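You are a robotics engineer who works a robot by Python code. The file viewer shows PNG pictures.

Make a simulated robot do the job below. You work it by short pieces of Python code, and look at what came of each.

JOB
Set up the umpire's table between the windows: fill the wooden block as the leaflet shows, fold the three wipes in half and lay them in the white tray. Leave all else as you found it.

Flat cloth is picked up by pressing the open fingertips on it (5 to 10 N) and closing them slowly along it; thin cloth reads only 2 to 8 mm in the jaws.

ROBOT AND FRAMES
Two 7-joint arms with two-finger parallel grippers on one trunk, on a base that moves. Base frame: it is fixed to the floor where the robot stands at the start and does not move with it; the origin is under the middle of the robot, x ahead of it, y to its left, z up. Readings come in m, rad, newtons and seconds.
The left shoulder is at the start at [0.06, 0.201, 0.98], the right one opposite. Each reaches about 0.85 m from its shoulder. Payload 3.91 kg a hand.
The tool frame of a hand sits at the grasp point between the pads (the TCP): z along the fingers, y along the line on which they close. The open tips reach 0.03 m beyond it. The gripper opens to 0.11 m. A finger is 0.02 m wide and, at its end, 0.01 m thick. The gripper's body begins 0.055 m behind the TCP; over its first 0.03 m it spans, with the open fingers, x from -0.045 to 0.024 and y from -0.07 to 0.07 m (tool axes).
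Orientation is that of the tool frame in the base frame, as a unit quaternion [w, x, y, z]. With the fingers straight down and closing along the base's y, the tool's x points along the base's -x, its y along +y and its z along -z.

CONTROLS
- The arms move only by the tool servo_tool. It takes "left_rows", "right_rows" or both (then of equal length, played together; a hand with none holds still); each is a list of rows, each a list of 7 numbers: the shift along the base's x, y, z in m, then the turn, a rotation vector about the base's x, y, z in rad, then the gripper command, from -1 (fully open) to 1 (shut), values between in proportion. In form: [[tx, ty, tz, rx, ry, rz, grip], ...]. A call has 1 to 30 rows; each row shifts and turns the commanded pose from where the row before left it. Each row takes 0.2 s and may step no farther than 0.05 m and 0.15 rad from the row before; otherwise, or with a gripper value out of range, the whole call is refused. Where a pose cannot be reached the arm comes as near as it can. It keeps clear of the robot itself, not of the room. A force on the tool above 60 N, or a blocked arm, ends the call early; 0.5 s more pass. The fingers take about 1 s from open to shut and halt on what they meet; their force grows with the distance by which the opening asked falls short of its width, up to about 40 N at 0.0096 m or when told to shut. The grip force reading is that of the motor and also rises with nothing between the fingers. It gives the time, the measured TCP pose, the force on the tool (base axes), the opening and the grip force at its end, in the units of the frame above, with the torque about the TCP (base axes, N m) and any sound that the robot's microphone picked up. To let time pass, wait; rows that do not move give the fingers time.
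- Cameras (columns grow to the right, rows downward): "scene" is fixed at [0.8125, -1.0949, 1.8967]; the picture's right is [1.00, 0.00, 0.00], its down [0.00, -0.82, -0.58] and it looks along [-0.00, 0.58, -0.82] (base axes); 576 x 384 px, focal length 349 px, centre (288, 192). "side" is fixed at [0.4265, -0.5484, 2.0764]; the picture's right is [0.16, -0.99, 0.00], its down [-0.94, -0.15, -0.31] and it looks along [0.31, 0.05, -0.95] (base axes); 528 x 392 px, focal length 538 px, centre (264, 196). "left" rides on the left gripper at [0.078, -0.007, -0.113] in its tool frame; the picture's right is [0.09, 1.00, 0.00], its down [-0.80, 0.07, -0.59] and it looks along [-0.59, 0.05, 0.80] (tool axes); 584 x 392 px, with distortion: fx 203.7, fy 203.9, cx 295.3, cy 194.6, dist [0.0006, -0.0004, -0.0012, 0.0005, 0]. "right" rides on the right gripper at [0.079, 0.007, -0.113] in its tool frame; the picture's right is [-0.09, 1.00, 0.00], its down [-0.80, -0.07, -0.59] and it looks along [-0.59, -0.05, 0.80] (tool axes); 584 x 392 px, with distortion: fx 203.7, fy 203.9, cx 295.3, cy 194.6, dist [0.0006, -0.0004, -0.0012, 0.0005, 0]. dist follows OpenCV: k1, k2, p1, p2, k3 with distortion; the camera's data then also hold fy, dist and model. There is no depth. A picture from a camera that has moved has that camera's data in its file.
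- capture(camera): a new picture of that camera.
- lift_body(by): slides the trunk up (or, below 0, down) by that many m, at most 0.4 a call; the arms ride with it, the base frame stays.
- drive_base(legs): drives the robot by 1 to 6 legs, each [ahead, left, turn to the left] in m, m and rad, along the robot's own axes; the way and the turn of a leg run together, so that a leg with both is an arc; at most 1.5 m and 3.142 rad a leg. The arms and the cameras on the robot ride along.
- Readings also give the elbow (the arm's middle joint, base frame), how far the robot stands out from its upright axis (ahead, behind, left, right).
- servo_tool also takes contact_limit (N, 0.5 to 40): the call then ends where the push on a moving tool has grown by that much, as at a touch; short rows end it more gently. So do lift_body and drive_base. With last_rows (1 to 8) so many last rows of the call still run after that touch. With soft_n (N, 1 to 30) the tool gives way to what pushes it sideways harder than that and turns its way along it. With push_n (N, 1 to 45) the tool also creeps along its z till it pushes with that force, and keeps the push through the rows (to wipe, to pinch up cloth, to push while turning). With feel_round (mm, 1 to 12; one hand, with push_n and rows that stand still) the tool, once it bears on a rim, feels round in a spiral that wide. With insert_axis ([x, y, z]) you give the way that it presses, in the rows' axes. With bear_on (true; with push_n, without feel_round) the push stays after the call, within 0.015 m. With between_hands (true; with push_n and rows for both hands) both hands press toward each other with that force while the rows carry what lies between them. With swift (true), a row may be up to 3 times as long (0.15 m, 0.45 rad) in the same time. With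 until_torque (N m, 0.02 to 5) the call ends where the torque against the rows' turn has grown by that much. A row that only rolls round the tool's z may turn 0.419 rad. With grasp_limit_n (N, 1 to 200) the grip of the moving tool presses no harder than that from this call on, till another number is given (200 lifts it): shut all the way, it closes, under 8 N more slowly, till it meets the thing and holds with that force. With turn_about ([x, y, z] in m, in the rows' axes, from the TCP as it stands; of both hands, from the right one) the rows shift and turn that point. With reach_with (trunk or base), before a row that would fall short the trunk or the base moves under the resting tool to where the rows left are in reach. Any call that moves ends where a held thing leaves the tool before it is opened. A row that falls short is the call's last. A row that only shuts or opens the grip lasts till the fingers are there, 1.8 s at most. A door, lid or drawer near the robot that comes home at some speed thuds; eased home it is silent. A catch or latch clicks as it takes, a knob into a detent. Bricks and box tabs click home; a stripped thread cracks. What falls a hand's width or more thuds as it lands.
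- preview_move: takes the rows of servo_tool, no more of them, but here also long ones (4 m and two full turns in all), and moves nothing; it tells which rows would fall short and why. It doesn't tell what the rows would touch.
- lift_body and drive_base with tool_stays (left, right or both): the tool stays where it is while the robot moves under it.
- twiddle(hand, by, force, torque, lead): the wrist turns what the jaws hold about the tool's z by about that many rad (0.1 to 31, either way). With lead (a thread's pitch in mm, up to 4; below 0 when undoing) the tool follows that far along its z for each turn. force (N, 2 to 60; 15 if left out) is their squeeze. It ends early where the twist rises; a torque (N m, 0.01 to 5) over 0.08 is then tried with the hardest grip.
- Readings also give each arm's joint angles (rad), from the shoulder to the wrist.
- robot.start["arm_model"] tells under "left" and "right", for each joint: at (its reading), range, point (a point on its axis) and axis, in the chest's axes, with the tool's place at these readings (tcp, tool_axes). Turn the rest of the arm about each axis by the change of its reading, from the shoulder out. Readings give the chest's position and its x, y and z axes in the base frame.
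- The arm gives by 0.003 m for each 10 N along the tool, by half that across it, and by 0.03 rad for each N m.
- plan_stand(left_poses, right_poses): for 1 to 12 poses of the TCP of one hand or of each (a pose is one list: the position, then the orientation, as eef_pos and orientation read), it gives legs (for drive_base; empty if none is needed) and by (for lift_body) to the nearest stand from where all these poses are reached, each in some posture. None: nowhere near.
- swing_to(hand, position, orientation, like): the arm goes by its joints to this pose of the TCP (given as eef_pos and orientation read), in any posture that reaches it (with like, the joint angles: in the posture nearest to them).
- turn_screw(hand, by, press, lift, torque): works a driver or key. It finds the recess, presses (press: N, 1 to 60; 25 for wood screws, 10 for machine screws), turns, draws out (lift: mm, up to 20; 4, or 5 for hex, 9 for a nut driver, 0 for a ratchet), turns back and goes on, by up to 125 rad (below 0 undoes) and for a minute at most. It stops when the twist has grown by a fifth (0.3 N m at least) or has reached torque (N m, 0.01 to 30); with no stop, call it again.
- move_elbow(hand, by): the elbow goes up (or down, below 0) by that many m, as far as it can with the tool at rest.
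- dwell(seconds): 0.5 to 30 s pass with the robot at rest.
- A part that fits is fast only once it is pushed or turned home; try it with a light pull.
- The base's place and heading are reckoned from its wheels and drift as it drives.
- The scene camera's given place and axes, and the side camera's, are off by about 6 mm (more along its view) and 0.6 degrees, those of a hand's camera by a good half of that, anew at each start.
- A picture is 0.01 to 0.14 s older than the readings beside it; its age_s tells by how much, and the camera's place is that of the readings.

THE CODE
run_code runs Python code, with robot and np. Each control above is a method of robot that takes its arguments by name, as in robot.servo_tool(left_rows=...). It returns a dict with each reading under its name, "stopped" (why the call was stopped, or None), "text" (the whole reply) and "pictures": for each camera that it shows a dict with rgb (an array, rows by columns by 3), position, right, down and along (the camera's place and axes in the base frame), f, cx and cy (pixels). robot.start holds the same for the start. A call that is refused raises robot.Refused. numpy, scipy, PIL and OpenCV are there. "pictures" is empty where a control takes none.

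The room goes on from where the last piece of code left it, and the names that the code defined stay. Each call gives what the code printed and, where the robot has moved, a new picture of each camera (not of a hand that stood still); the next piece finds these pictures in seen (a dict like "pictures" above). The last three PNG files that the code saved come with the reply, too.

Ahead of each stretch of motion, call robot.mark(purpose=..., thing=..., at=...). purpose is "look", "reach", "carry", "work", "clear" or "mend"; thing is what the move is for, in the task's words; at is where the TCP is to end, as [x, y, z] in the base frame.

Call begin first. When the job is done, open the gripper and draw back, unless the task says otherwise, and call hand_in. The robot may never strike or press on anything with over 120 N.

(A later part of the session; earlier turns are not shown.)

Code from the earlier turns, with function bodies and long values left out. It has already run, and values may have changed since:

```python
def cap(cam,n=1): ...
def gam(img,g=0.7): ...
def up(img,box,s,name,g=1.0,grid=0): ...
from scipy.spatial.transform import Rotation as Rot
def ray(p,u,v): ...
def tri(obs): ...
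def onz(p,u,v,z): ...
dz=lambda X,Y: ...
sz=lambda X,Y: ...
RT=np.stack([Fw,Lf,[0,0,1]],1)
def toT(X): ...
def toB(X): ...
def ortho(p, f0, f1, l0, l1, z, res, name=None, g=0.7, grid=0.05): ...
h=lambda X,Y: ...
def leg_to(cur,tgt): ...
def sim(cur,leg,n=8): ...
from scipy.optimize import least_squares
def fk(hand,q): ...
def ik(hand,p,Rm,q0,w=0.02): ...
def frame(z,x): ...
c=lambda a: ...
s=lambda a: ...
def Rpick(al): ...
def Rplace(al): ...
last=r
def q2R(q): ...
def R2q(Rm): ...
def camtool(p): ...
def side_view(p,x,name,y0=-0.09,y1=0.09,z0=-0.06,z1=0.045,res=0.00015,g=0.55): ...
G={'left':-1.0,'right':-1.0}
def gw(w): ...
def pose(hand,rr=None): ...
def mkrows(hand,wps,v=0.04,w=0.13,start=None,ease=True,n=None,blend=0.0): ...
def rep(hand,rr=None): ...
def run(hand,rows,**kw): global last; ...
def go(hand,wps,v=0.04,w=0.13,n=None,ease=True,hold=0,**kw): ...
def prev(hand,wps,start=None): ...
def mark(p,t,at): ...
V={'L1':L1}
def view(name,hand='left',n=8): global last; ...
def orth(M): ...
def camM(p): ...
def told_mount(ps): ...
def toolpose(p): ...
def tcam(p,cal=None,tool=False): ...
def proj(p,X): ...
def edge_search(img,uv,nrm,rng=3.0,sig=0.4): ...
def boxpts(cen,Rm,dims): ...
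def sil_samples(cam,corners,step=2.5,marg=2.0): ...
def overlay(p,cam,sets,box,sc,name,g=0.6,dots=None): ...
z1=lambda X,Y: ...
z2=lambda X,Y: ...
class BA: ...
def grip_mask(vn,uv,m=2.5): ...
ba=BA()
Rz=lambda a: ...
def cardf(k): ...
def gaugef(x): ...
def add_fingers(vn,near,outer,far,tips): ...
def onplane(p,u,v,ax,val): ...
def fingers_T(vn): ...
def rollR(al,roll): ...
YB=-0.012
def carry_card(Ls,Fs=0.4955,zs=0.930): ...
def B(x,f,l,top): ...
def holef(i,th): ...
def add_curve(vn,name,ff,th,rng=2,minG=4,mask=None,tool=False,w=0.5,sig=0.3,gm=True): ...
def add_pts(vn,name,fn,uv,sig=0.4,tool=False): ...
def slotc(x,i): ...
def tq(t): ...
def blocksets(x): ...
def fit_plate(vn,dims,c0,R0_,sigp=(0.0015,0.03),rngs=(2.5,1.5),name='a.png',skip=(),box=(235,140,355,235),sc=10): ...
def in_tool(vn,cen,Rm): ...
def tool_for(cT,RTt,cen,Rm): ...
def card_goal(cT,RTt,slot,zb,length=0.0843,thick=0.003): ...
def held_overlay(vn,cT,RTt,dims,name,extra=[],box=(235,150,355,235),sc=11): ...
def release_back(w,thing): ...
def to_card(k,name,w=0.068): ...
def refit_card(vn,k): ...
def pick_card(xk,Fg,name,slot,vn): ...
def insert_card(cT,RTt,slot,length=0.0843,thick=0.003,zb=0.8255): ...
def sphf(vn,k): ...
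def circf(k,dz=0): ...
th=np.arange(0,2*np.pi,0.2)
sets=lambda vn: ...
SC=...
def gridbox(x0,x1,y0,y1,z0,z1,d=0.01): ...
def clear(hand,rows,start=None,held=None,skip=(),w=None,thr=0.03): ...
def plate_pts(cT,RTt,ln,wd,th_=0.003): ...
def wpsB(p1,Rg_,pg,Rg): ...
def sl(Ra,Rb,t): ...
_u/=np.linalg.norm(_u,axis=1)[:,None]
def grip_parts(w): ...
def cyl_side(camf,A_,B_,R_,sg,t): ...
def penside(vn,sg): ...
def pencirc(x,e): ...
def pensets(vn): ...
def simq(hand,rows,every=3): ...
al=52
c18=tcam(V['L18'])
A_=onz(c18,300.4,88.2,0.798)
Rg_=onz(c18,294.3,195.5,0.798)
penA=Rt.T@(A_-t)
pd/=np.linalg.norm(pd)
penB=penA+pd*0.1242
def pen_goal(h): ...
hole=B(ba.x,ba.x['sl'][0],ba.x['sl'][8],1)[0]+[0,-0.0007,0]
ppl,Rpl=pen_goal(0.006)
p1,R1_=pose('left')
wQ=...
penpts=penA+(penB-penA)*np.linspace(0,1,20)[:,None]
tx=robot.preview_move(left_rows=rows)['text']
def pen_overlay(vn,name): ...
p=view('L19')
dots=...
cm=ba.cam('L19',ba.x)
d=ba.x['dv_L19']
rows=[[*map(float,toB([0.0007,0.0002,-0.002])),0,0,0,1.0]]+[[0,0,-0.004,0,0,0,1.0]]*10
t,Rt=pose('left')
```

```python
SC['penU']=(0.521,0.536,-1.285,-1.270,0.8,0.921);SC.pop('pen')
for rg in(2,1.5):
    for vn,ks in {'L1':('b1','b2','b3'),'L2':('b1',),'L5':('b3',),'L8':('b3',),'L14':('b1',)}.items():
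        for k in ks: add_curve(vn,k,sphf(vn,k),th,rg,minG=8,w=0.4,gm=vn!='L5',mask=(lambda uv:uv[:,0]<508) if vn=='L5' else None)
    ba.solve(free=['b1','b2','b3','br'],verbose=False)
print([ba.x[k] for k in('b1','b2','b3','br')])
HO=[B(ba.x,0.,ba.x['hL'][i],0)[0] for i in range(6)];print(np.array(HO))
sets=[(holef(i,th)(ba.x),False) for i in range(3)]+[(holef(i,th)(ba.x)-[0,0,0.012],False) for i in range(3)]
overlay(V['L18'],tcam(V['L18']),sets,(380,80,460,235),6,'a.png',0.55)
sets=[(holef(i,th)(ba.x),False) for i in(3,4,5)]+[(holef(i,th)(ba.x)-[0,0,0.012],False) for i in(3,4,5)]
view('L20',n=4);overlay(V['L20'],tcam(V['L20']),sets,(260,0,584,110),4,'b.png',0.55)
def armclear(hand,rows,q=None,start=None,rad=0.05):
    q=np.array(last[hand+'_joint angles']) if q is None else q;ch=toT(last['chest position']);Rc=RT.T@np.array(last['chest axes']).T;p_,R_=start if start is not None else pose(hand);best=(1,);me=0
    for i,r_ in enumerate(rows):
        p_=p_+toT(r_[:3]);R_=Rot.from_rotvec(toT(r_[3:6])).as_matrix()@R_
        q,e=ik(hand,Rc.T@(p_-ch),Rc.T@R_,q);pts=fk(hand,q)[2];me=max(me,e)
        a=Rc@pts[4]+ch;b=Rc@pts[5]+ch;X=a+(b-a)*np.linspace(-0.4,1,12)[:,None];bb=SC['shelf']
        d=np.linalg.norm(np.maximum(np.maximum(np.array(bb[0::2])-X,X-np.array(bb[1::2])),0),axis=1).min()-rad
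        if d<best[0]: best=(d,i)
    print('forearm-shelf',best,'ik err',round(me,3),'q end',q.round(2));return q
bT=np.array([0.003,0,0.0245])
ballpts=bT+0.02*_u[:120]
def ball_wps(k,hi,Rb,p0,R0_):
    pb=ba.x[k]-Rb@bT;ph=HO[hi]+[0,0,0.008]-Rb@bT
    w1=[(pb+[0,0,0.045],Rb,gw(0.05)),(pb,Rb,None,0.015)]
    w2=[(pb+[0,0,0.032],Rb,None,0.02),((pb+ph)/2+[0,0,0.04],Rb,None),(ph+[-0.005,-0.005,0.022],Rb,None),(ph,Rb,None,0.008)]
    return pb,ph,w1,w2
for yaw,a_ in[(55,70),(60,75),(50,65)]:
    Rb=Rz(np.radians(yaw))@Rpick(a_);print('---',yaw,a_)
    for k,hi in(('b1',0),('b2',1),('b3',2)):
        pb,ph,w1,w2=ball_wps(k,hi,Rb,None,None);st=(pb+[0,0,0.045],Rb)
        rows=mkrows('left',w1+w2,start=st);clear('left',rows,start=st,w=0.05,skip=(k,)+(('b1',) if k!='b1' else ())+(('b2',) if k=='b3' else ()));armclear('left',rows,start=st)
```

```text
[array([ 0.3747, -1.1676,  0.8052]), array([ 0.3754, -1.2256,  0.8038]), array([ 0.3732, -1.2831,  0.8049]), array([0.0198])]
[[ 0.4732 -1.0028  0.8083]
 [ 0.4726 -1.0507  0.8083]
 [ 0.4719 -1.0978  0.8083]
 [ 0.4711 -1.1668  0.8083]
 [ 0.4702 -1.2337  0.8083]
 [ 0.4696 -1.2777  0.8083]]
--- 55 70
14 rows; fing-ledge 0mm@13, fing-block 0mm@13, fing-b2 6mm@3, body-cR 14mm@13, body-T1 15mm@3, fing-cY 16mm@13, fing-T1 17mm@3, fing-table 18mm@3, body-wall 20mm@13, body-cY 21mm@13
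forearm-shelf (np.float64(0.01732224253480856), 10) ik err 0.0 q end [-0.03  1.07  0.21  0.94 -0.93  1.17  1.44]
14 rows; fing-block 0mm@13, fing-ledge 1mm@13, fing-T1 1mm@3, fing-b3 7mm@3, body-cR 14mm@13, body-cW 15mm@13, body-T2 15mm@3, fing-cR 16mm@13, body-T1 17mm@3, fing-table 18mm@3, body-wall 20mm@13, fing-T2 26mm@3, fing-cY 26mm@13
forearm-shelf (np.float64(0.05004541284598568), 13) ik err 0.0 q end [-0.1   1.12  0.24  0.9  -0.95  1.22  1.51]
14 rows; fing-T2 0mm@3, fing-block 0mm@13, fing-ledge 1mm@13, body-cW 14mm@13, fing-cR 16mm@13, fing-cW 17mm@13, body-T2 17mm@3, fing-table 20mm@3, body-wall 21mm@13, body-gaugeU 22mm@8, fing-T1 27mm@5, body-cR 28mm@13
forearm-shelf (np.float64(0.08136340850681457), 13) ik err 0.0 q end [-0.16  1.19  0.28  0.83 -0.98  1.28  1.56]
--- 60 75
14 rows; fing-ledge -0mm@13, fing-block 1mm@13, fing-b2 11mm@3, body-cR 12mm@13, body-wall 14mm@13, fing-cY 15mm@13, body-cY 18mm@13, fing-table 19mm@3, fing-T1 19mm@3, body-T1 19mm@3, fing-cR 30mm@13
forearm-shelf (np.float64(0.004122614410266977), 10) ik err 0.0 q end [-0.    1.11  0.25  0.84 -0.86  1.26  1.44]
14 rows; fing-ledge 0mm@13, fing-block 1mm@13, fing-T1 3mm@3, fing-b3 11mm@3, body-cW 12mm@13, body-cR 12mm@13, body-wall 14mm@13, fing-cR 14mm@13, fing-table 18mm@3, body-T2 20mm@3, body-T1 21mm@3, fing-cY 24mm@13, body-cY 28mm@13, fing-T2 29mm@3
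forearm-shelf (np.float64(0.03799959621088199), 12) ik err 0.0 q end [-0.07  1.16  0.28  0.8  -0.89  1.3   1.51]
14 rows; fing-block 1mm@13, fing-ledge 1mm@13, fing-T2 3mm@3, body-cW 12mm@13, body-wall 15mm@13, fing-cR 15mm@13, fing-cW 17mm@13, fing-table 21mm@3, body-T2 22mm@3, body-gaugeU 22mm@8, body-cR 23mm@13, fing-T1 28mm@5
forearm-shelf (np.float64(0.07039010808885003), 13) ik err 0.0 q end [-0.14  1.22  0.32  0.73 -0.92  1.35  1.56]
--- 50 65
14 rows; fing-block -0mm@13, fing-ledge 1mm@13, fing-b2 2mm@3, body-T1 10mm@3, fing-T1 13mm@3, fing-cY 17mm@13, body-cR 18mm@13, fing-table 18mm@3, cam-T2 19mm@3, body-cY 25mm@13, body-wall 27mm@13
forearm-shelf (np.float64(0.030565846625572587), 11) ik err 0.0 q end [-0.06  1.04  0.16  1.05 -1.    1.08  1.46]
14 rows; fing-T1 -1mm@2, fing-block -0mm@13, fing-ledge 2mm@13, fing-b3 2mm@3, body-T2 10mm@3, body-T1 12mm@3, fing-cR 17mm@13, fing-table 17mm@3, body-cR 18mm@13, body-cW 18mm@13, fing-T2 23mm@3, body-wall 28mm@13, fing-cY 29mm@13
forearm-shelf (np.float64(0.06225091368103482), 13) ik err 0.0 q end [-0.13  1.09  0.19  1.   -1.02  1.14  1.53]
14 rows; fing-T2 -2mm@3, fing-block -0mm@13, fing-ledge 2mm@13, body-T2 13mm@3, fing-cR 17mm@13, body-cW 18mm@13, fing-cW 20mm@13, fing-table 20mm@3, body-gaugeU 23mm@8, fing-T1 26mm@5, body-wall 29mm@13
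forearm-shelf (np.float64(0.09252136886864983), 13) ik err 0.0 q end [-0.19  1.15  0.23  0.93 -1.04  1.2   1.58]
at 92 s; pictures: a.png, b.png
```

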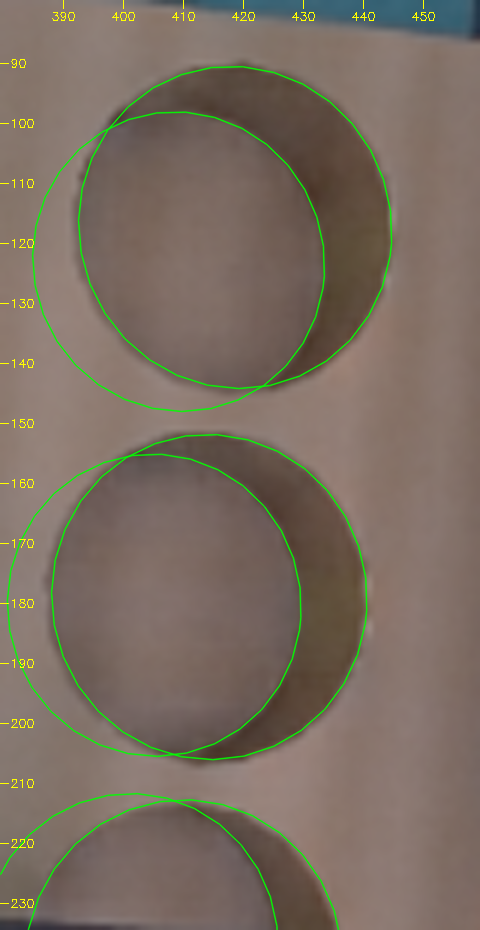

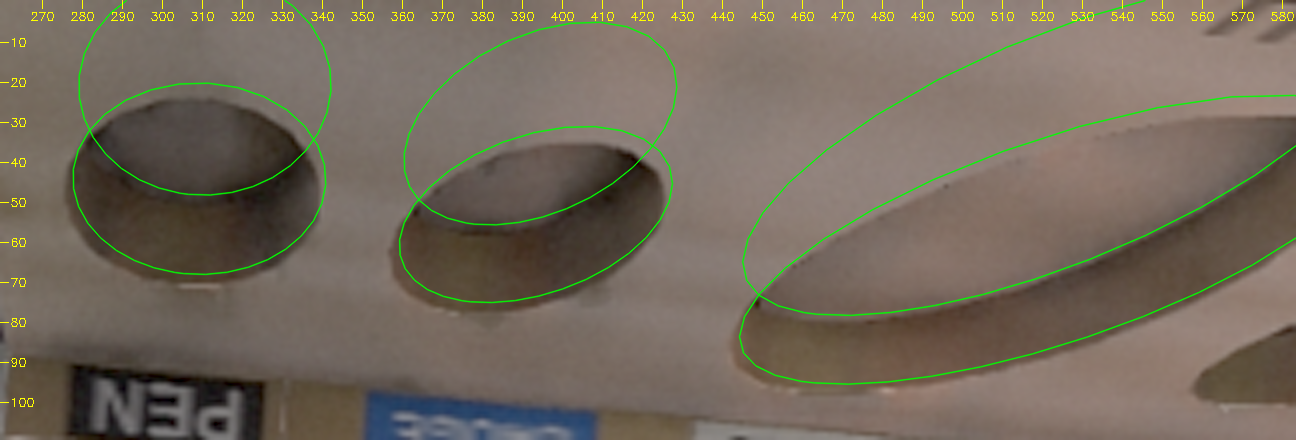

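```python
for k,(F_,L_) in {'T1':(0.3122,-1.2065),'T2':(0.3114,-1.2757)}.items():
    SC[k]=(F_-0.0065,F_+0.0065,L_-0.0195,L_+0.0195,0.846,0.861);SC[k+'s']=(F_-0.0065,F_+0.0065,L_-0.0065,L_+0.0065,0.78,0.85);SC[k+'b']=(F_-0.015,F_+0.015,L_-0.015,L_+0.015,0.78,0.806)
SC['ledge']=(0.511,0.548,-1.306,-0.975,0.78,0.8235)
Rb1=Rz(np.radians(60))@Rpick(74);Rh1=Rz(np.radians(50))@Rpick(63);Rb2=Rz(np.radians(68))@Rpick(73)
def ball_plan(k,hi,Rb,Rh):
    pb=ba.x[k]-Rb@bT;ph=HO[hi]+[0,0,0.010]-Rh@bT
    w2=[(pb+[0,0,0.03],Rb,None,0.02),(pb*0.55+ph*0.45+[0,0,0.042],sl(Rb,Rh,0.5),None),(ph+[-0.003,-0.003,0.02],Rh,None),(ph+[0,0,0.009],Rh,None,0.012)]
    return pb,ph,w2
p0,R0_=pose('left');pb,ph,w2=ball_plan('b1',0,Rb1,Rh1)
w1=[(p0-R0_[:,2]*0.03,R0_,None,0.02),([0.43,-1.235,0.91],sl(R0_,Rb1,0.45),gw(0.04)),(pb+[0.003,0,0.05],Rb1,gw(0.05)),(pb+[0,0,0.03],Rb1,None)]
G['left']=gw(0.018);rows=mkrows('left',w1+[(pb,Rb1,None,0.015)],w=0.14);clear('left',rows);q=armclear('left',rows);print(robot.preview_move(left_rows=rows)['text']);G['left']=1.0
rows=mkrows('left',w2+[(ph,Rh1,None)],start=(pb,Rb1));clear('left',rows,start=(pb,Rb1),w=0.045,held=ballpts,skip=('b1',));armclear('left',rows,q,start=(pb,Rb1))
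for k,hi in(('b2',1),('b3',2)):
    pb_,ph_,w2_=ball_plan(k,hi,Rb2,Rb2);rows=mkrows('left',w2_+[(ph_,Rb2,None)],start=(pb_,Rb2));clear('left',rows,start=(pb_,Rb2),w=0.047,held=ballpts,skip=('b1','b2',k));armclear('left',rows,q,start=(pb_,Rb2))
```

```text
14 rows; fing-b1 -2mm@12, fing-penU 0mm@0, fing-block 8mm@13, fing-b2 9mm@13, fing-table 13mm@13, body-T1 13mm@13, fing-gaugeU 18mm@0, fing-T1 21mm@13, body-T1s 26mm@13, cam-T2 27mm@2, fing-wall 28mm@0
forearm-shelf (np.float64(0.1412227592242904), 13) ik err 0.0 q end [-0.28  1.06  0.23  1.21 -0.88  1.19  1.91]
every row is in reach
9 rows; held-block -10mm@8, fing-block 2mm@8, fing-ledge 4mm@8, held-table 5mm@0, fing-b2 10mm@0, fing-table 18mm@0, held-b2 18mm@0, body-T1 18mm@0, held-ledge 18mm@8, fing-cY 19mm@8, body-cR 20mm@8, fing-T1 22mm@0, body-cY 28mm@8, body-wall 29mm@8
forearm-shelf (np.float64(0.03399961559022563), 7) ik err 0.0 q end [-0.07  1.03  0.16  1.07 -1.05  1.07  1.51]
9 rows; held-block -10mm@8, fing-ledge 2mm@8, fing-block 2mm@8, held-table 4mm@0, body-cW 7mm@8, body-cR 11mm@8, fing-T1 14mm@0, body-wall 14mm@8, fing-cR 14mm@8, fing-b3 15mm@0, fing-T1b 15mm@0, body-T2 16mm@0, fing-table 16mm@0, held-b3 18mm@0, held-ledge 19mm@8, fing-T1s 19mm@0, fing-cY 20mm@8, body-T1 22mm@0, fing-T2 26mm@0, held-T1b 29mm@0, body-cY 30mm@8, body-T2s 30mm@0
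forearm-shelf (np.float64(0.047300451063049476), 7) ik err 0.0 q end [-0.12  1.18  0.2   0.75 -0.85  1.34  1.63]
9 rows; held-block -10mm@8, fing-block 2mm@8, fing-ledge 3mm@8, held-table 5mm@0, body-cW 7mm@8, fing-T2 11mm@0, fing-T2s 13mm@0, fing-T2b 13mm@0, body-wall 15mm@8, fing-cR 15mm@8, body-gaugeU 17mm@7, fing-table 18mm@0, fing-cW 19mm@8, held-ledge 19mm@8, body-T2 20mm@0, body-cR 24mm@8, held-T2b 28mm@0
forearm-shelf (np.float64(0.08245281406320142), 7) ik err 0.0 q end [-0.19  1.25  0.21  0.67 -0.85  1.39  1.67]
at 92 s; pictures: scene, side
```

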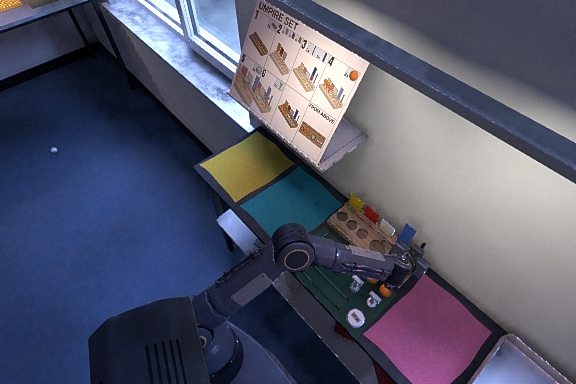

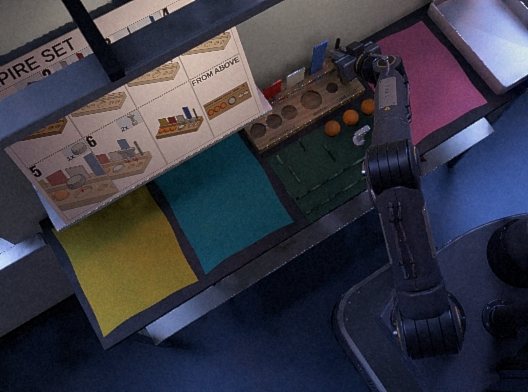

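```python
release_back(0.019,'pen')
mark('reach','first ball',pb)
go('left',w1,w=0.14)
def fit_ball(vn,k,name='a.png'):
    cm=tcam(V[vn]);x0=ba.x[k].copy();x=x0.copy()
    def sil(x,t):
        d=x-cm['position'];D=np.linalg.norm(d);d=d/D;R_=0.0199;a=np.cross(d,cm['right']);a/=np.linalg.norm(a);b=np.cross(d,a)
        return x-d*R_*R_/D+R_*np.sqrt(1-(R_/D)**2)*(np.cos(t)[:,None]*a+np.sin(t)[:,None]*b)
    t_=np.arange(0,6.28,0.1)
    for rg in(4,2):
        uv=proj(cm,sil(x,t_));N=uv-uv.mean(0);N/=np.linalg.norm(N,axis=1)[:,None]
        e,g,ok=edge_search(V[vn]['f32'],uv,N,rg);ok&=(g>4)&~grip_mask(vn,uv,1.0)
        x=least_squares(lambda x:np.r_[((proj(cm,sil(x,t_))-e)*N).sum(1)[ok]/0.5,(x-x0)/[0.002,0.002,0.0005]],x,loss='soft_l1',x_scale=0.001).x
    if name: overlay(V[vn],cm,[(sil(x,t_),False)]+fingers_T(vn)+blocksets(ba.x),(200,80,400,235),5,name,dots=e[ok])
    print(k,x0,'->',x);return x
view('L21',n=6);xb=fit_ball('L21','b1')
```

```text
left t 92.6 p [ 0.5075 -1.2779  0.8814] z [ 0.7904 -0.0017 -0.6126] x [-0.6125  0.0124 -0.7904] F [-0.2549 -0.4416  0.1   ] Tq [0.0612 0.0394 0.04  ] open 0.019 gf 0.1 
   q [-0.428, 1.173, 0.122, 1.079, -1.546, 0.658, 1.475] elb [ 0.1383 -1.0865  1.147 ] chest [-0.2038 -1.2112  0.9794] stop: None
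    ["left joints allow a turn about the tool's z of: [4.363, -1.571]"]
left t 95.5 p [ 0.3724 -1.1702  0.8592] z [ 0.139   0.2416 -0.9604] x [-0.4812 -0.8311 -0.2787] F [-0.2457 -0.5828  0.2   ] Tq [ 0.0856 -0.0086  0.02  ] open 0.0496 gf 0.1 
   q [-0.304, 1.004, 0.23, 1.206, -0.852, 1.241, 1.88] elb [ 0.1274 -1.0277  1.179 ] chest [-0.2038 -1.211   0.9789] stop: None
    ["left joints allow a turn about the tool's z of: [5.061, -2.094]"]
b1 [ 0.3747 -1.1676  0.8052] -> [ 0.3749 -1.167   0.8052]
at 96 s; pictures: scene, left, side, a.png
```

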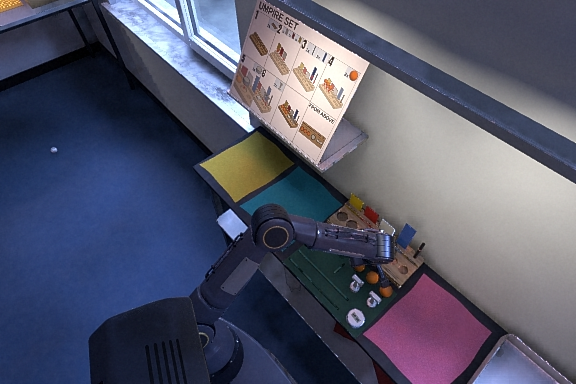

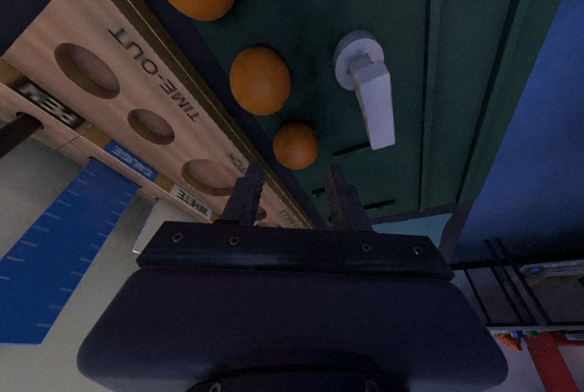

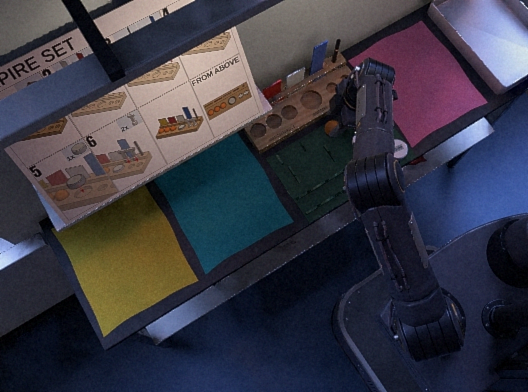

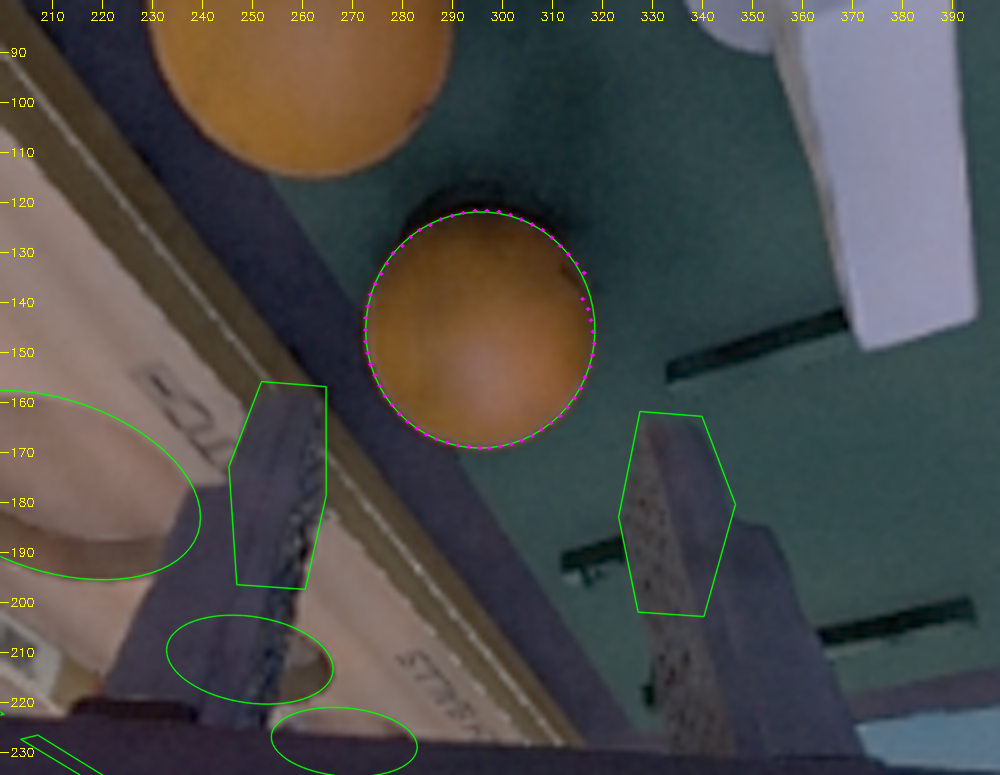

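```python
bT=np.array([0.002,0,0.0235])
def take_ball(xb,k,hi,Rb,Rh,name):
    ba.x[k]=xb;pb,ph,w2=ball_plan(k,hi,Rb,Rh)
    go('left',[(pb,Rb,None)],v=0.012)
    run('left',[[0,0,0,0,0,0,1.0]],grasp_limit_n=8)
    assert 0.036<last['left_opening']<0.042
    mark('carry',name,ph);go('left',w2,v=0.035);return ph
ph=take_ball(xb,'b1',0,Rb1,Rh1,'first ball');SC.pop('b1')
def held_ball(vn,hi):
    t,Rt=toolpose(V[vn]);ba.x['hb']=t+Rt@bT;x=fit_ball(vn,'hb');print('off',HO[hi]-x);return Rt.T@(x-t)
view('L22',n=6);bb=held_ball('L22',0)
```

```text
left t 96.7 p [ 0.3725 -1.1709  0.8285] z [ 0.1413  0.2417 -0.96  ] x [-0.4833 -0.8295 -0.28  ] F [-0.1889 -0.3665  0.4   ] Tq [0.0489 0.0103 0.01  ] open 0.0496 gf 0.1 
   q [-0.297, 1.049, 0.208, 1.223, -0.867, 1.18, 1.906] elb [ 0.1348 -1.0329  1.167 ] chest [-0.2038 -1.211   0.9789] stop: None
    ["left joints allow a turn about the tool's z of: [5.061, -2.094]"]
left t 98.5 p [ 0.373  -1.1712  0.8288] z [ 0.1417  0.2378 -0.9609] x [-0.4823 -0.8311 -0.2768] F [-0.264  -0.3005  0.7   ] Tq [ 0.0291 -0.0123  0.01  ] open 0.035 gf 5.9 
   q [-0.297, 1.047, 0.208, 1.222, -0.864, 1.176, 1.904] elb [ 0.1355 -1.0321  1.167 ] chest [-0.2039 -1.2109  0.9789] stop: None
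    ["left joints allow a turn about the tool's z of: [5.061, -2.094]"]
Traceback (most recent call last):
  File "code51", line 9, in <module>
    ph=take_ball(xb,'b1',0,Rb1,Rh1,'first ball');SC.pop('b1')
  File "code51", line 7, in take_ball
    assert 0.036<last['left_opening']<0.042
           ^^^^^^^^^^^^^^^^^^^^^^^^^^^^^^^^
AssertionError
at 99 s; pictures: scene, left, side
```

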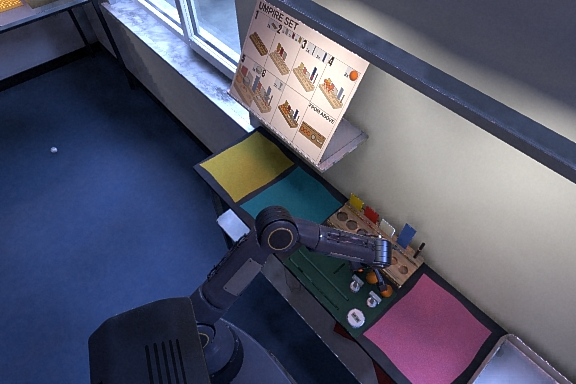

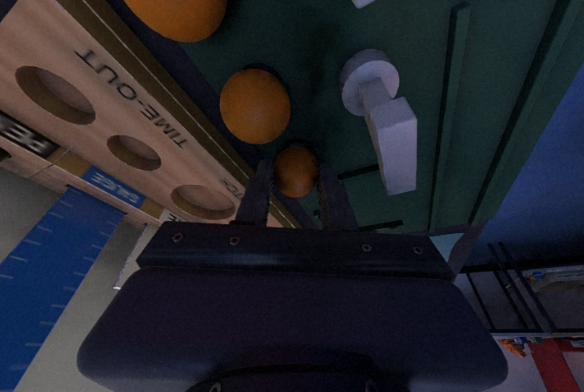

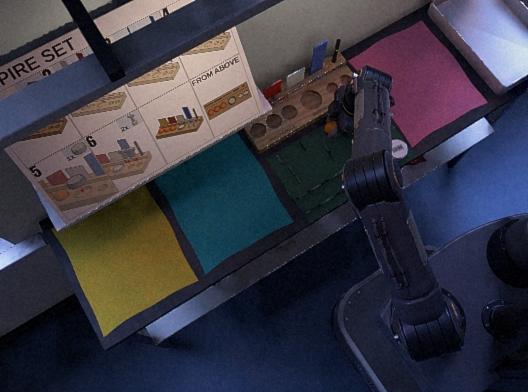

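```python
view('L22',n=8);print(last['left_opening'],last['left_grip_force'])
x=fit_ball('L22','b1',None);t,Rt=toolpose(V['L22']);print(Rt.T@(x-t))
up(V['L22'],(245,130,350,215),12,'a.png',0.5,10)
```

```text
0.035 5.9
b1 [ 0.3749 -1.167   0.8052] -> [ 0.3764 -1.1653  0.8028]
[0.0007 0.0001 0.0269]
at 99 s; pictures: a.png
```

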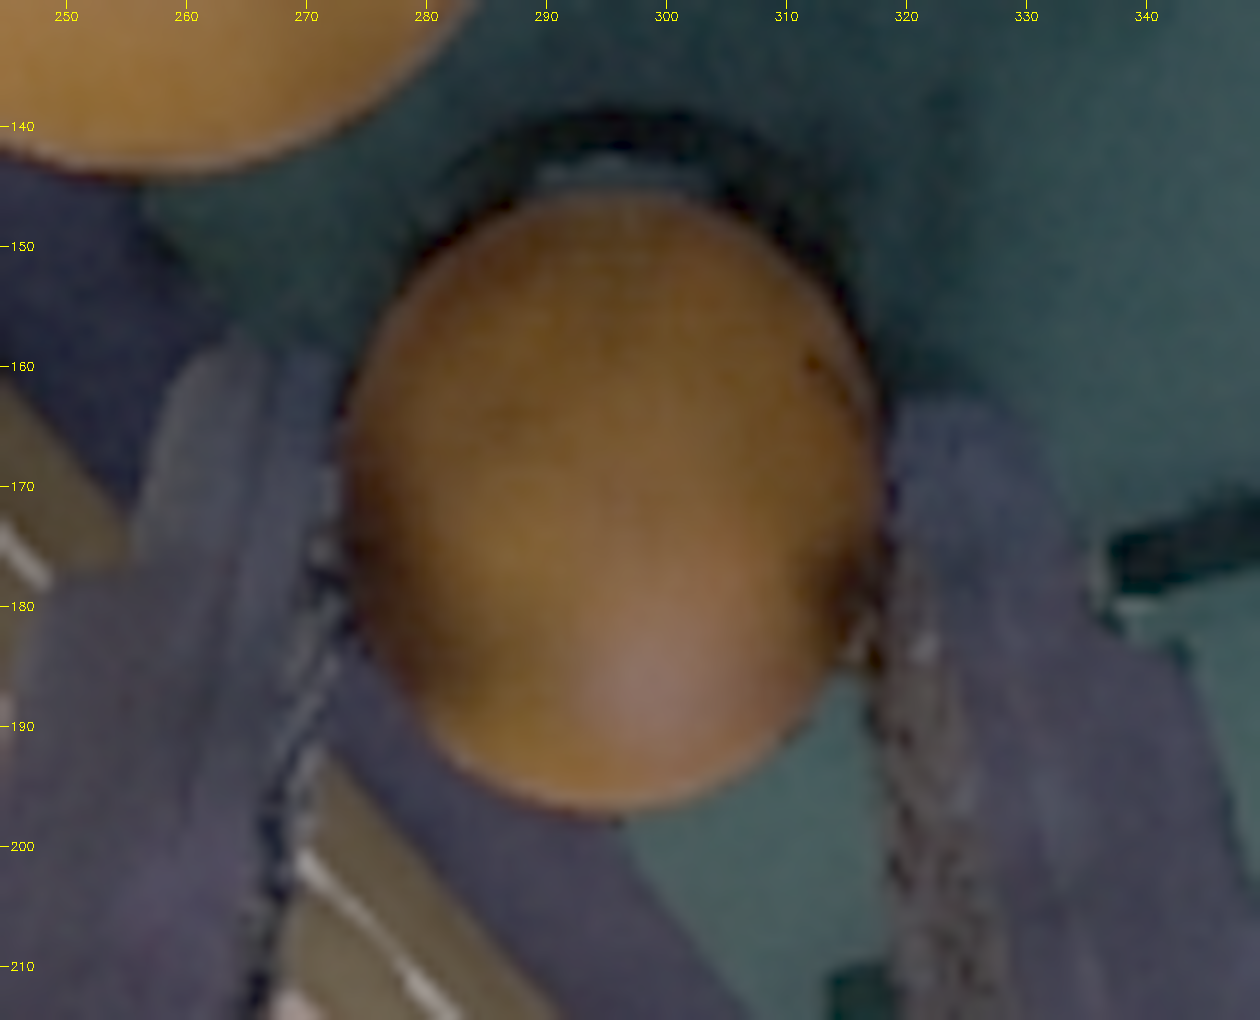

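```python
ba.x['b1']=xb;pb,ph,w2=ball_plan('b1',0,Rb1,Rh1);SC.pop('b1')
mark('carry','first ball',ph);go('left',w2,v=0.035)
view('L23',n=6);t,Rt=toolpose(V['L23']);cm=tcam(V['L23']);xh=t+Rt@bT;print('off',HO[0]-xh)
def ballsil(cm,x):
    d=x-cm['position'];D=np.linalg.norm(d);d=d/D;R_=0.0199;a=np.cross(d,cm['right']);a/=np.linalg.norm(a);b=np.cross(d,a)
    return x-d*R_*R_/D+R_*np.sqrt(1-(R_/D)**2)*(np.cos(th)[:,None]*a+np.sin(th)[:,None]*b)
overlay(V['L23'],cm,blocksets(ba.x)+[(ballsil(cm,xh),False)],(190,60,370,235),6,'a.png',0.5)
```

```text
left t 100.8 p [ 0.4673 -1.0091  0.8488] z [ 0.2882  0.349  -0.8917] x [-0.5678 -0.6876 -0.4526] F [ 0.0843 -0.2071  0.1   ] Tq [0.0471 0.0385 0.03  ] open 0.0349 gf 5.6 
   q [-0.07, 1.012, 0.161, 1.077, -1.038, 1.086, 1.504] elb [ 0.1413 -0.9679  1.154 ] chest [-0.2038 -1.2106  0.9788] stop: None
    ["left joints allow a turn about the tool's z of: [4.538, -1.571]"]
off [ 0.0002 -0.0005 -0.0187]
code12:55: RuntimeWarning: invalid value encountered in cast
  f=lambda uv:np.round(((uv-[x0,y0]+0.5)*sc-0.5)*16).astype(np.int32)
at 101 s; pictures: scene, left, side, a.png
```

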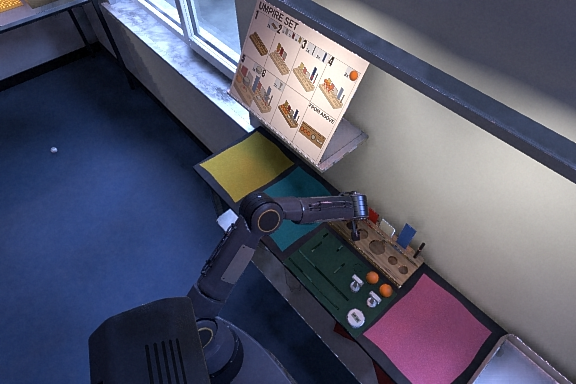

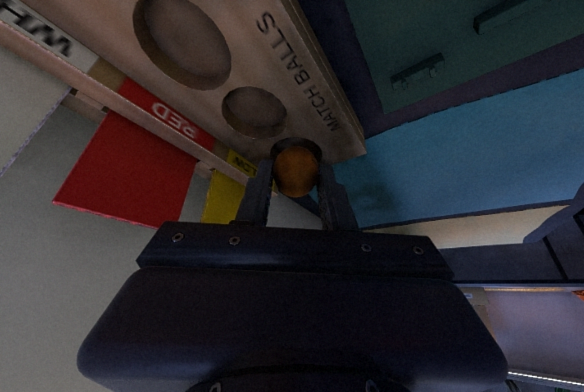

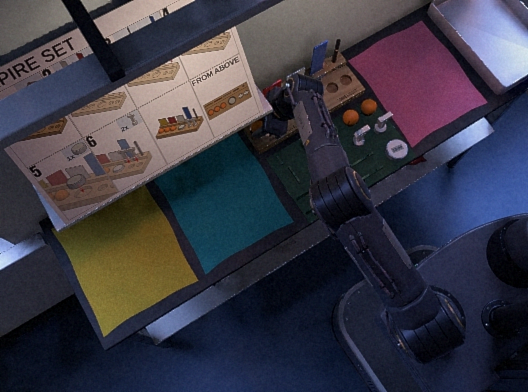

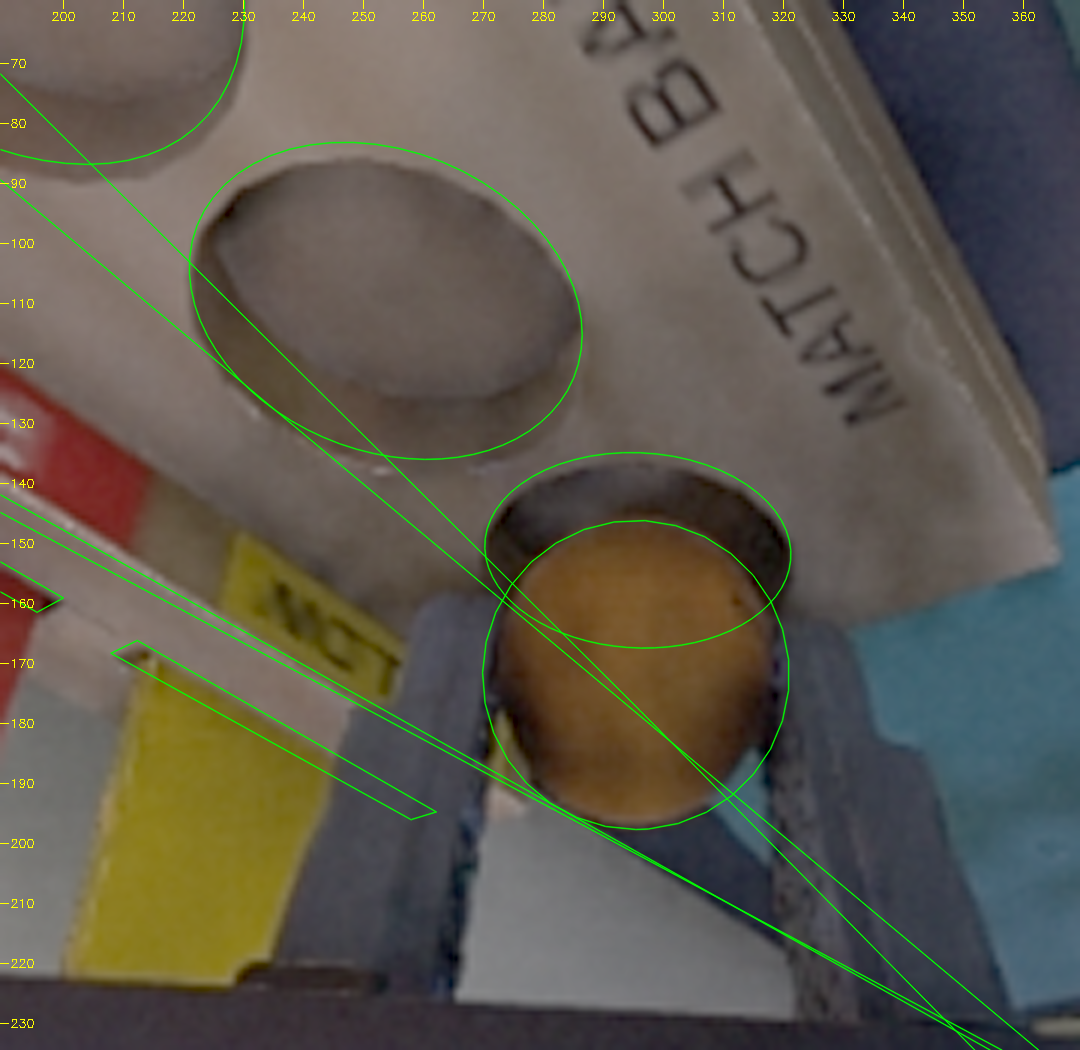

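```python
def set_ball(hi,name,dz):
    t,Rt=pose('left');off=HO[hi]-(t+Rt@bT)
    go('left',[(t+[off[0],off[1],-dz],None,None)],v=0.003,ease=False,contact_limit=2.5)
    p0,R0_=pose('left');mark('clear',name,p0+[0,0,0.03]);run('left',[[0,0,0,0,0,0,gw(0.0445)]]);return p0,R0_
p0,R0_=set_ball(0,'first ball',0.007)
Rb2=Rz(np.radians(62))@Rpick(74);Rh2=Rz(np.radians(58))@Rpick(74)
def to_ball(k,Rb,name):
    p0,R0_=pose('left');pb=ba.x[k]-Rb@bT
    w=[(p0+[-0.002,-0.002,0.028],R0_,None,0.015),(p0*0.5+pb*0.5+[0,0,0.05],sl(R0_,Rb,0.55),gw(0.05)),(pb+[0.003,0.003,0.05],Rb,None),(pb+[0,0,0.03],Rb,None)]
    rows=mkrows('left',w);clear('left',rows);armclear('left',rows)
    mark('reach',name,pb);run('left',rows)
to_ball('b2',Rb2,'second ball');view('L24',n=6);xb=fit_ball('L24','b2')
```

```text
left t 101.7 p [ 0.4673 -1.0099  0.8421] z [ 0.2885  0.3472 -0.8923] x [-0.5679 -0.6883 -0.4514] F [-0.0477 -0.3574  0.1   ] Tq [0.0678 0.0469 0.02  ] open 0.0349 gf 5.6 
   q [-0.07, 1.023, 0.155, 1.08, -1.042, 1.073, 1.515] elb [ 0.1434 -0.9686  1.151 ] chest [-0.2037 -1.2105  0.9788] stop: None
    ["left joints allow a turn about the tool's z of: [4.538, -1.571]"]
left t 102.5 p [ 0.4676 -1.0098  0.8424] z [ 0.2882  0.349  -0.8917] x [-0.5678 -0.6876 -0.4526] F [ 0.0091 -0.1411  0.2   ] Tq [0.0396 0.0451 0.01  ] open 0.0449 gf 0.1 
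   q [-0.07, 1.023, 0.155, 1.079, -1.042, 1.075, 1.513] elb [ 0.1434 -0.9686  1.151 ] chest [-0.2037 -1.2106  0.9788] stop: None
    ["left joints allow a turn about the tool's z of: [4.538, -1.571]"]
10 rows; fing-b2 0mm@9, fing-ledge 4mm@0, fing-block 6mm@0, fing-T1 14mm@9, fing-T1s 16mm@9, fing-b3 17mm@9, fing-cY 19mm@0, body-cR 23mm@0, fing-T1b 24mm@9, body-wall 29mm@0, fing-table 30mm@0
forearm-shelf (np.float64(0.033628285740138764), 1) ik err 0.0 q end [-0.4   1.13  0.25  1.03 -0.83  1.33  1.94]
left t 104.9 p [ 0.3735 -1.2305  0.8571] z [ 0.1318  0.2409 -0.9616] x [-0.4564 -0.8463 -0.2746] F [ 0.0843 -0.2071  0.3   ] Tq [0.0405 0.031  0.02  ] open 0.049 gf 0.1 
   q [-0.408, 1.121, 0.227, 1.042, -0.817, 1.319, 1.934] elb [ 0.1339 -1.0733  1.159 ] chest [-0.2038 -1.211   0.979 ] stop: None
    ["left joints allow a turn about the tool's z of: [5.061, -1.745]"]
b2 [ 0.3754 -1.2256  0.8038] -> [ 0.3741 -1.2248  0.8052]
at 105 s; pictures: scene, left, side, a.png
```

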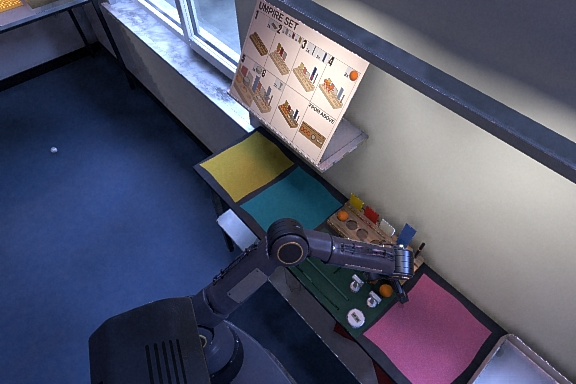

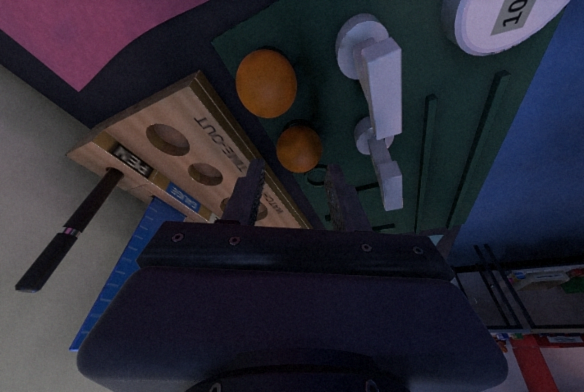

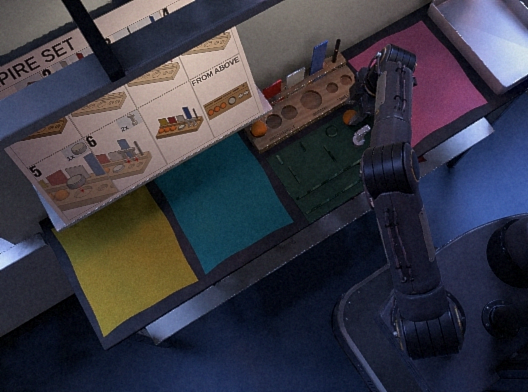

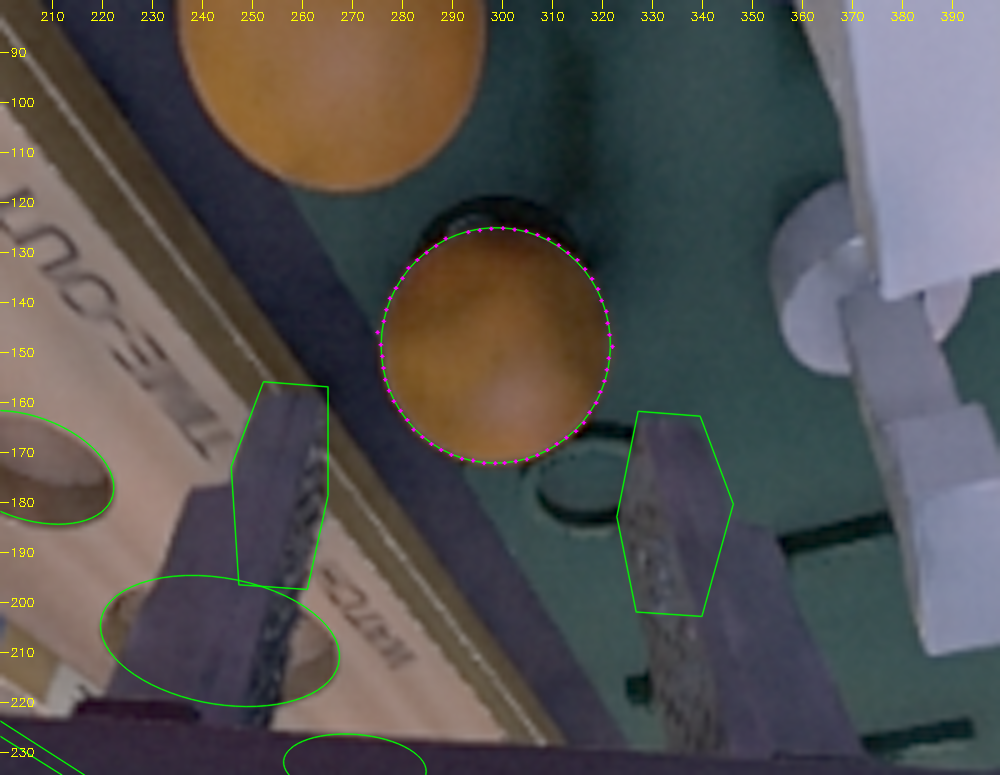

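```python
def take_ball(xb,k,hi,Rb,Rh,name):
    ba.x[k]=xb;pb,ph,w2=ball_plan(k,hi,Rb,Rh)
    clear('left',mkrows('left',w2+[(ph,Rh,None)],start=(pb,Rb)),start=(pb,Rb),w=0.045,held=ballpts,skip=(k,),thr=0.02)
    go('left',[(pb,Rb,None)],v=0.012)
    run('left',[[0,0,0,0,0,0,1.0]],grasp_limit_n=8)
    assert 0.033<last['left_opening']<0.042
    mark('carry',name,ph);go('left',w2,v=0.035);SC.pop(k)
    assert 0.033<last['left_opening']<0.042 and not last['stopped']
take_ball(xb,'b2',1,Rb2,Rh2,'second ball')
set_ball(1,'second ball',0.0075)
to_ball('b3',Rb2,'third ball');view('L25',n=6);xb=fit_ball('L25','b3')
```

```text
9 rows; held-block -11mm@8, fing-block 1mm@8, fing-ledge 4mm@8, held-table 4mm@0, fing-b3 11mm@0, fing-T1 12mm@0, body-cW 14mm@8, body-cR 14mm@8, fing-T1b 15mm@0, body-wall 16mm@8, fing-table 17mm@0, fing-T1s 17mm@0, fing-cR 18mm@8, body-T2 18mm@0, held-b3 18mm@0, held-ledge 19mm@8
left t 106.0 p [ 0.372  -1.2281  0.8279] z [ 0.1282  0.2449 -0.961 ] x [-0.4504 -0.849  -0.2765] F [-0.0569 -0.2163  0.3   ] Tq [0.0414 0.0169 0.02  ] open 0.049 gf 0.1 
   q [-0.384, 1.155, 0.232, 1.07, -0.846, 1.269, 1.974] elb [ 0.1416 -1.0721  1.147 ] chest [-0.2038 -1.2111  0.9792] stop: None
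    ["left joints allow a turn about the tool's z of: [5.061, -1.745]"]
left t 107.6 p [ 0.3717 -1.2282  0.8281] z [ 0.1282  0.2449 -0.961 ] x [-0.4504 -0.849  -0.2765] F [-0.2823 -0.0183  0.6   ] Tq [ 0.015  -0.0132  0.01  ] open 0.0359 gf 4.7 
   q [-0.386, 1.155, 0.232, 1.07, -0.846, 1.271, 1.974] elb [ 0.1409 -1.0729  1.147 ] chest [-0.2039 -1.211   0.9792] stop: None
    ["left joints allow a turn about the tool's z of: [5.061, -1.745]"]
left t 110.0 p [ 0.4708 -1.0544  0.8503] z [ 0.1461  0.2317 -0.9618] x [-0.509  -0.816  -0.2739] F [ 0.2345 -0.3391  0.3   ] Tq [0.0603 0.0535 0.03  ] open 0.0341 gf 8.2 
   q [-0.094, 1.126, 0.227, 0.831, -0.853, 1.278, 1.477] elb [ 0.1588 -0.9874  1.127 ] chest [-0.2037 -1.2106  0.9804] stop: None
    ["left joints allow a turn about the tool's z of: [4.538, -1.571]"]
left t 111.1 p [ 0.4697 -1.0552  0.8431] z [ 0.1461  0.2317 -0.9618] x [-0.509  -0.816  -0.2739] F [ 0.1776 -0.5554  0.2   ] Tq [0.0895 0.0412 0.03  ] open 0.0341 gf 8.3 
   q [-0.093, 1.131, 0.223, 0.845, -0.855, 1.26, 1.487] elb [ 0.1602 -0.9873  1.126 ] chest [-0.2037 -1.2106  0.9804] stop: None
    ["left joints allow a turn about the tool's z of: [4.538, -1.571]"]
left t 111.9 p [ 0.4701 -1.0549  0.8433] z [ 0.1461  0.2317 -0.9618] x [-0.509  -0.816  -0.2739] F [-0.1889 -0.3665  0.2   ] Tq [ 0.064  -0.0029  0.02  ] open 0.0442 gf 0.0 
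   q [-0.093, 1.133, 0.223, 0.84, -0.855, 1.264, 1.485] elb [ 0.1602 -0.9873  1.125 ] chest [-0.2037 -1.2106  0.9804] stop: None
    ["left joints allow a turn about the tool's z of: [4.538, -1.571]"]
10 rows; fing-b3 1mm@9, fing-ledge 4mm@0, fing-block 7mm@0, fing-T2 13mm@9, fing-T2s 14mm@9, body-wall 16mm@0, fing-cR 18mm@0, body-cW 18mm@0, body-cR 19mm@0, fing-T2b 24mm@9, fing-cY 27mm@0
forearm-shelf (np.float64(0.0406408148917521), 1) ik err 0.0 q end [-0.5   1.25  0.24  0.84 -0.8   1.41  1.95]
left t 114.3 p [ 0.3711 -1.2873  0.8575] z [ 0.124   0.2462 -0.9612] x [-0.451  -0.8489 -0.2756] F [-0.2823 -0.0183  0.3   ] Tq [ 0.015  -0.0132  0.01  ] open 0.0491 gf 0.2 
   q [-0.496, 1.244, 0.255, 0.846, -0.812, 1.419, 1.953] elb [ 0.1366 -1.1157  1.134 ] chest [-0.2037 -1.2112  0.9798] stop: None
    ["left joints allow a turn about the tool's z of: [5.061, -1.396]"]
b3 [ 0.3732 -1.2831  0.8049] -> [ 0.373  -1.2831  0.8055]
at 114 s; pictures: scene, left, side, a.png
```

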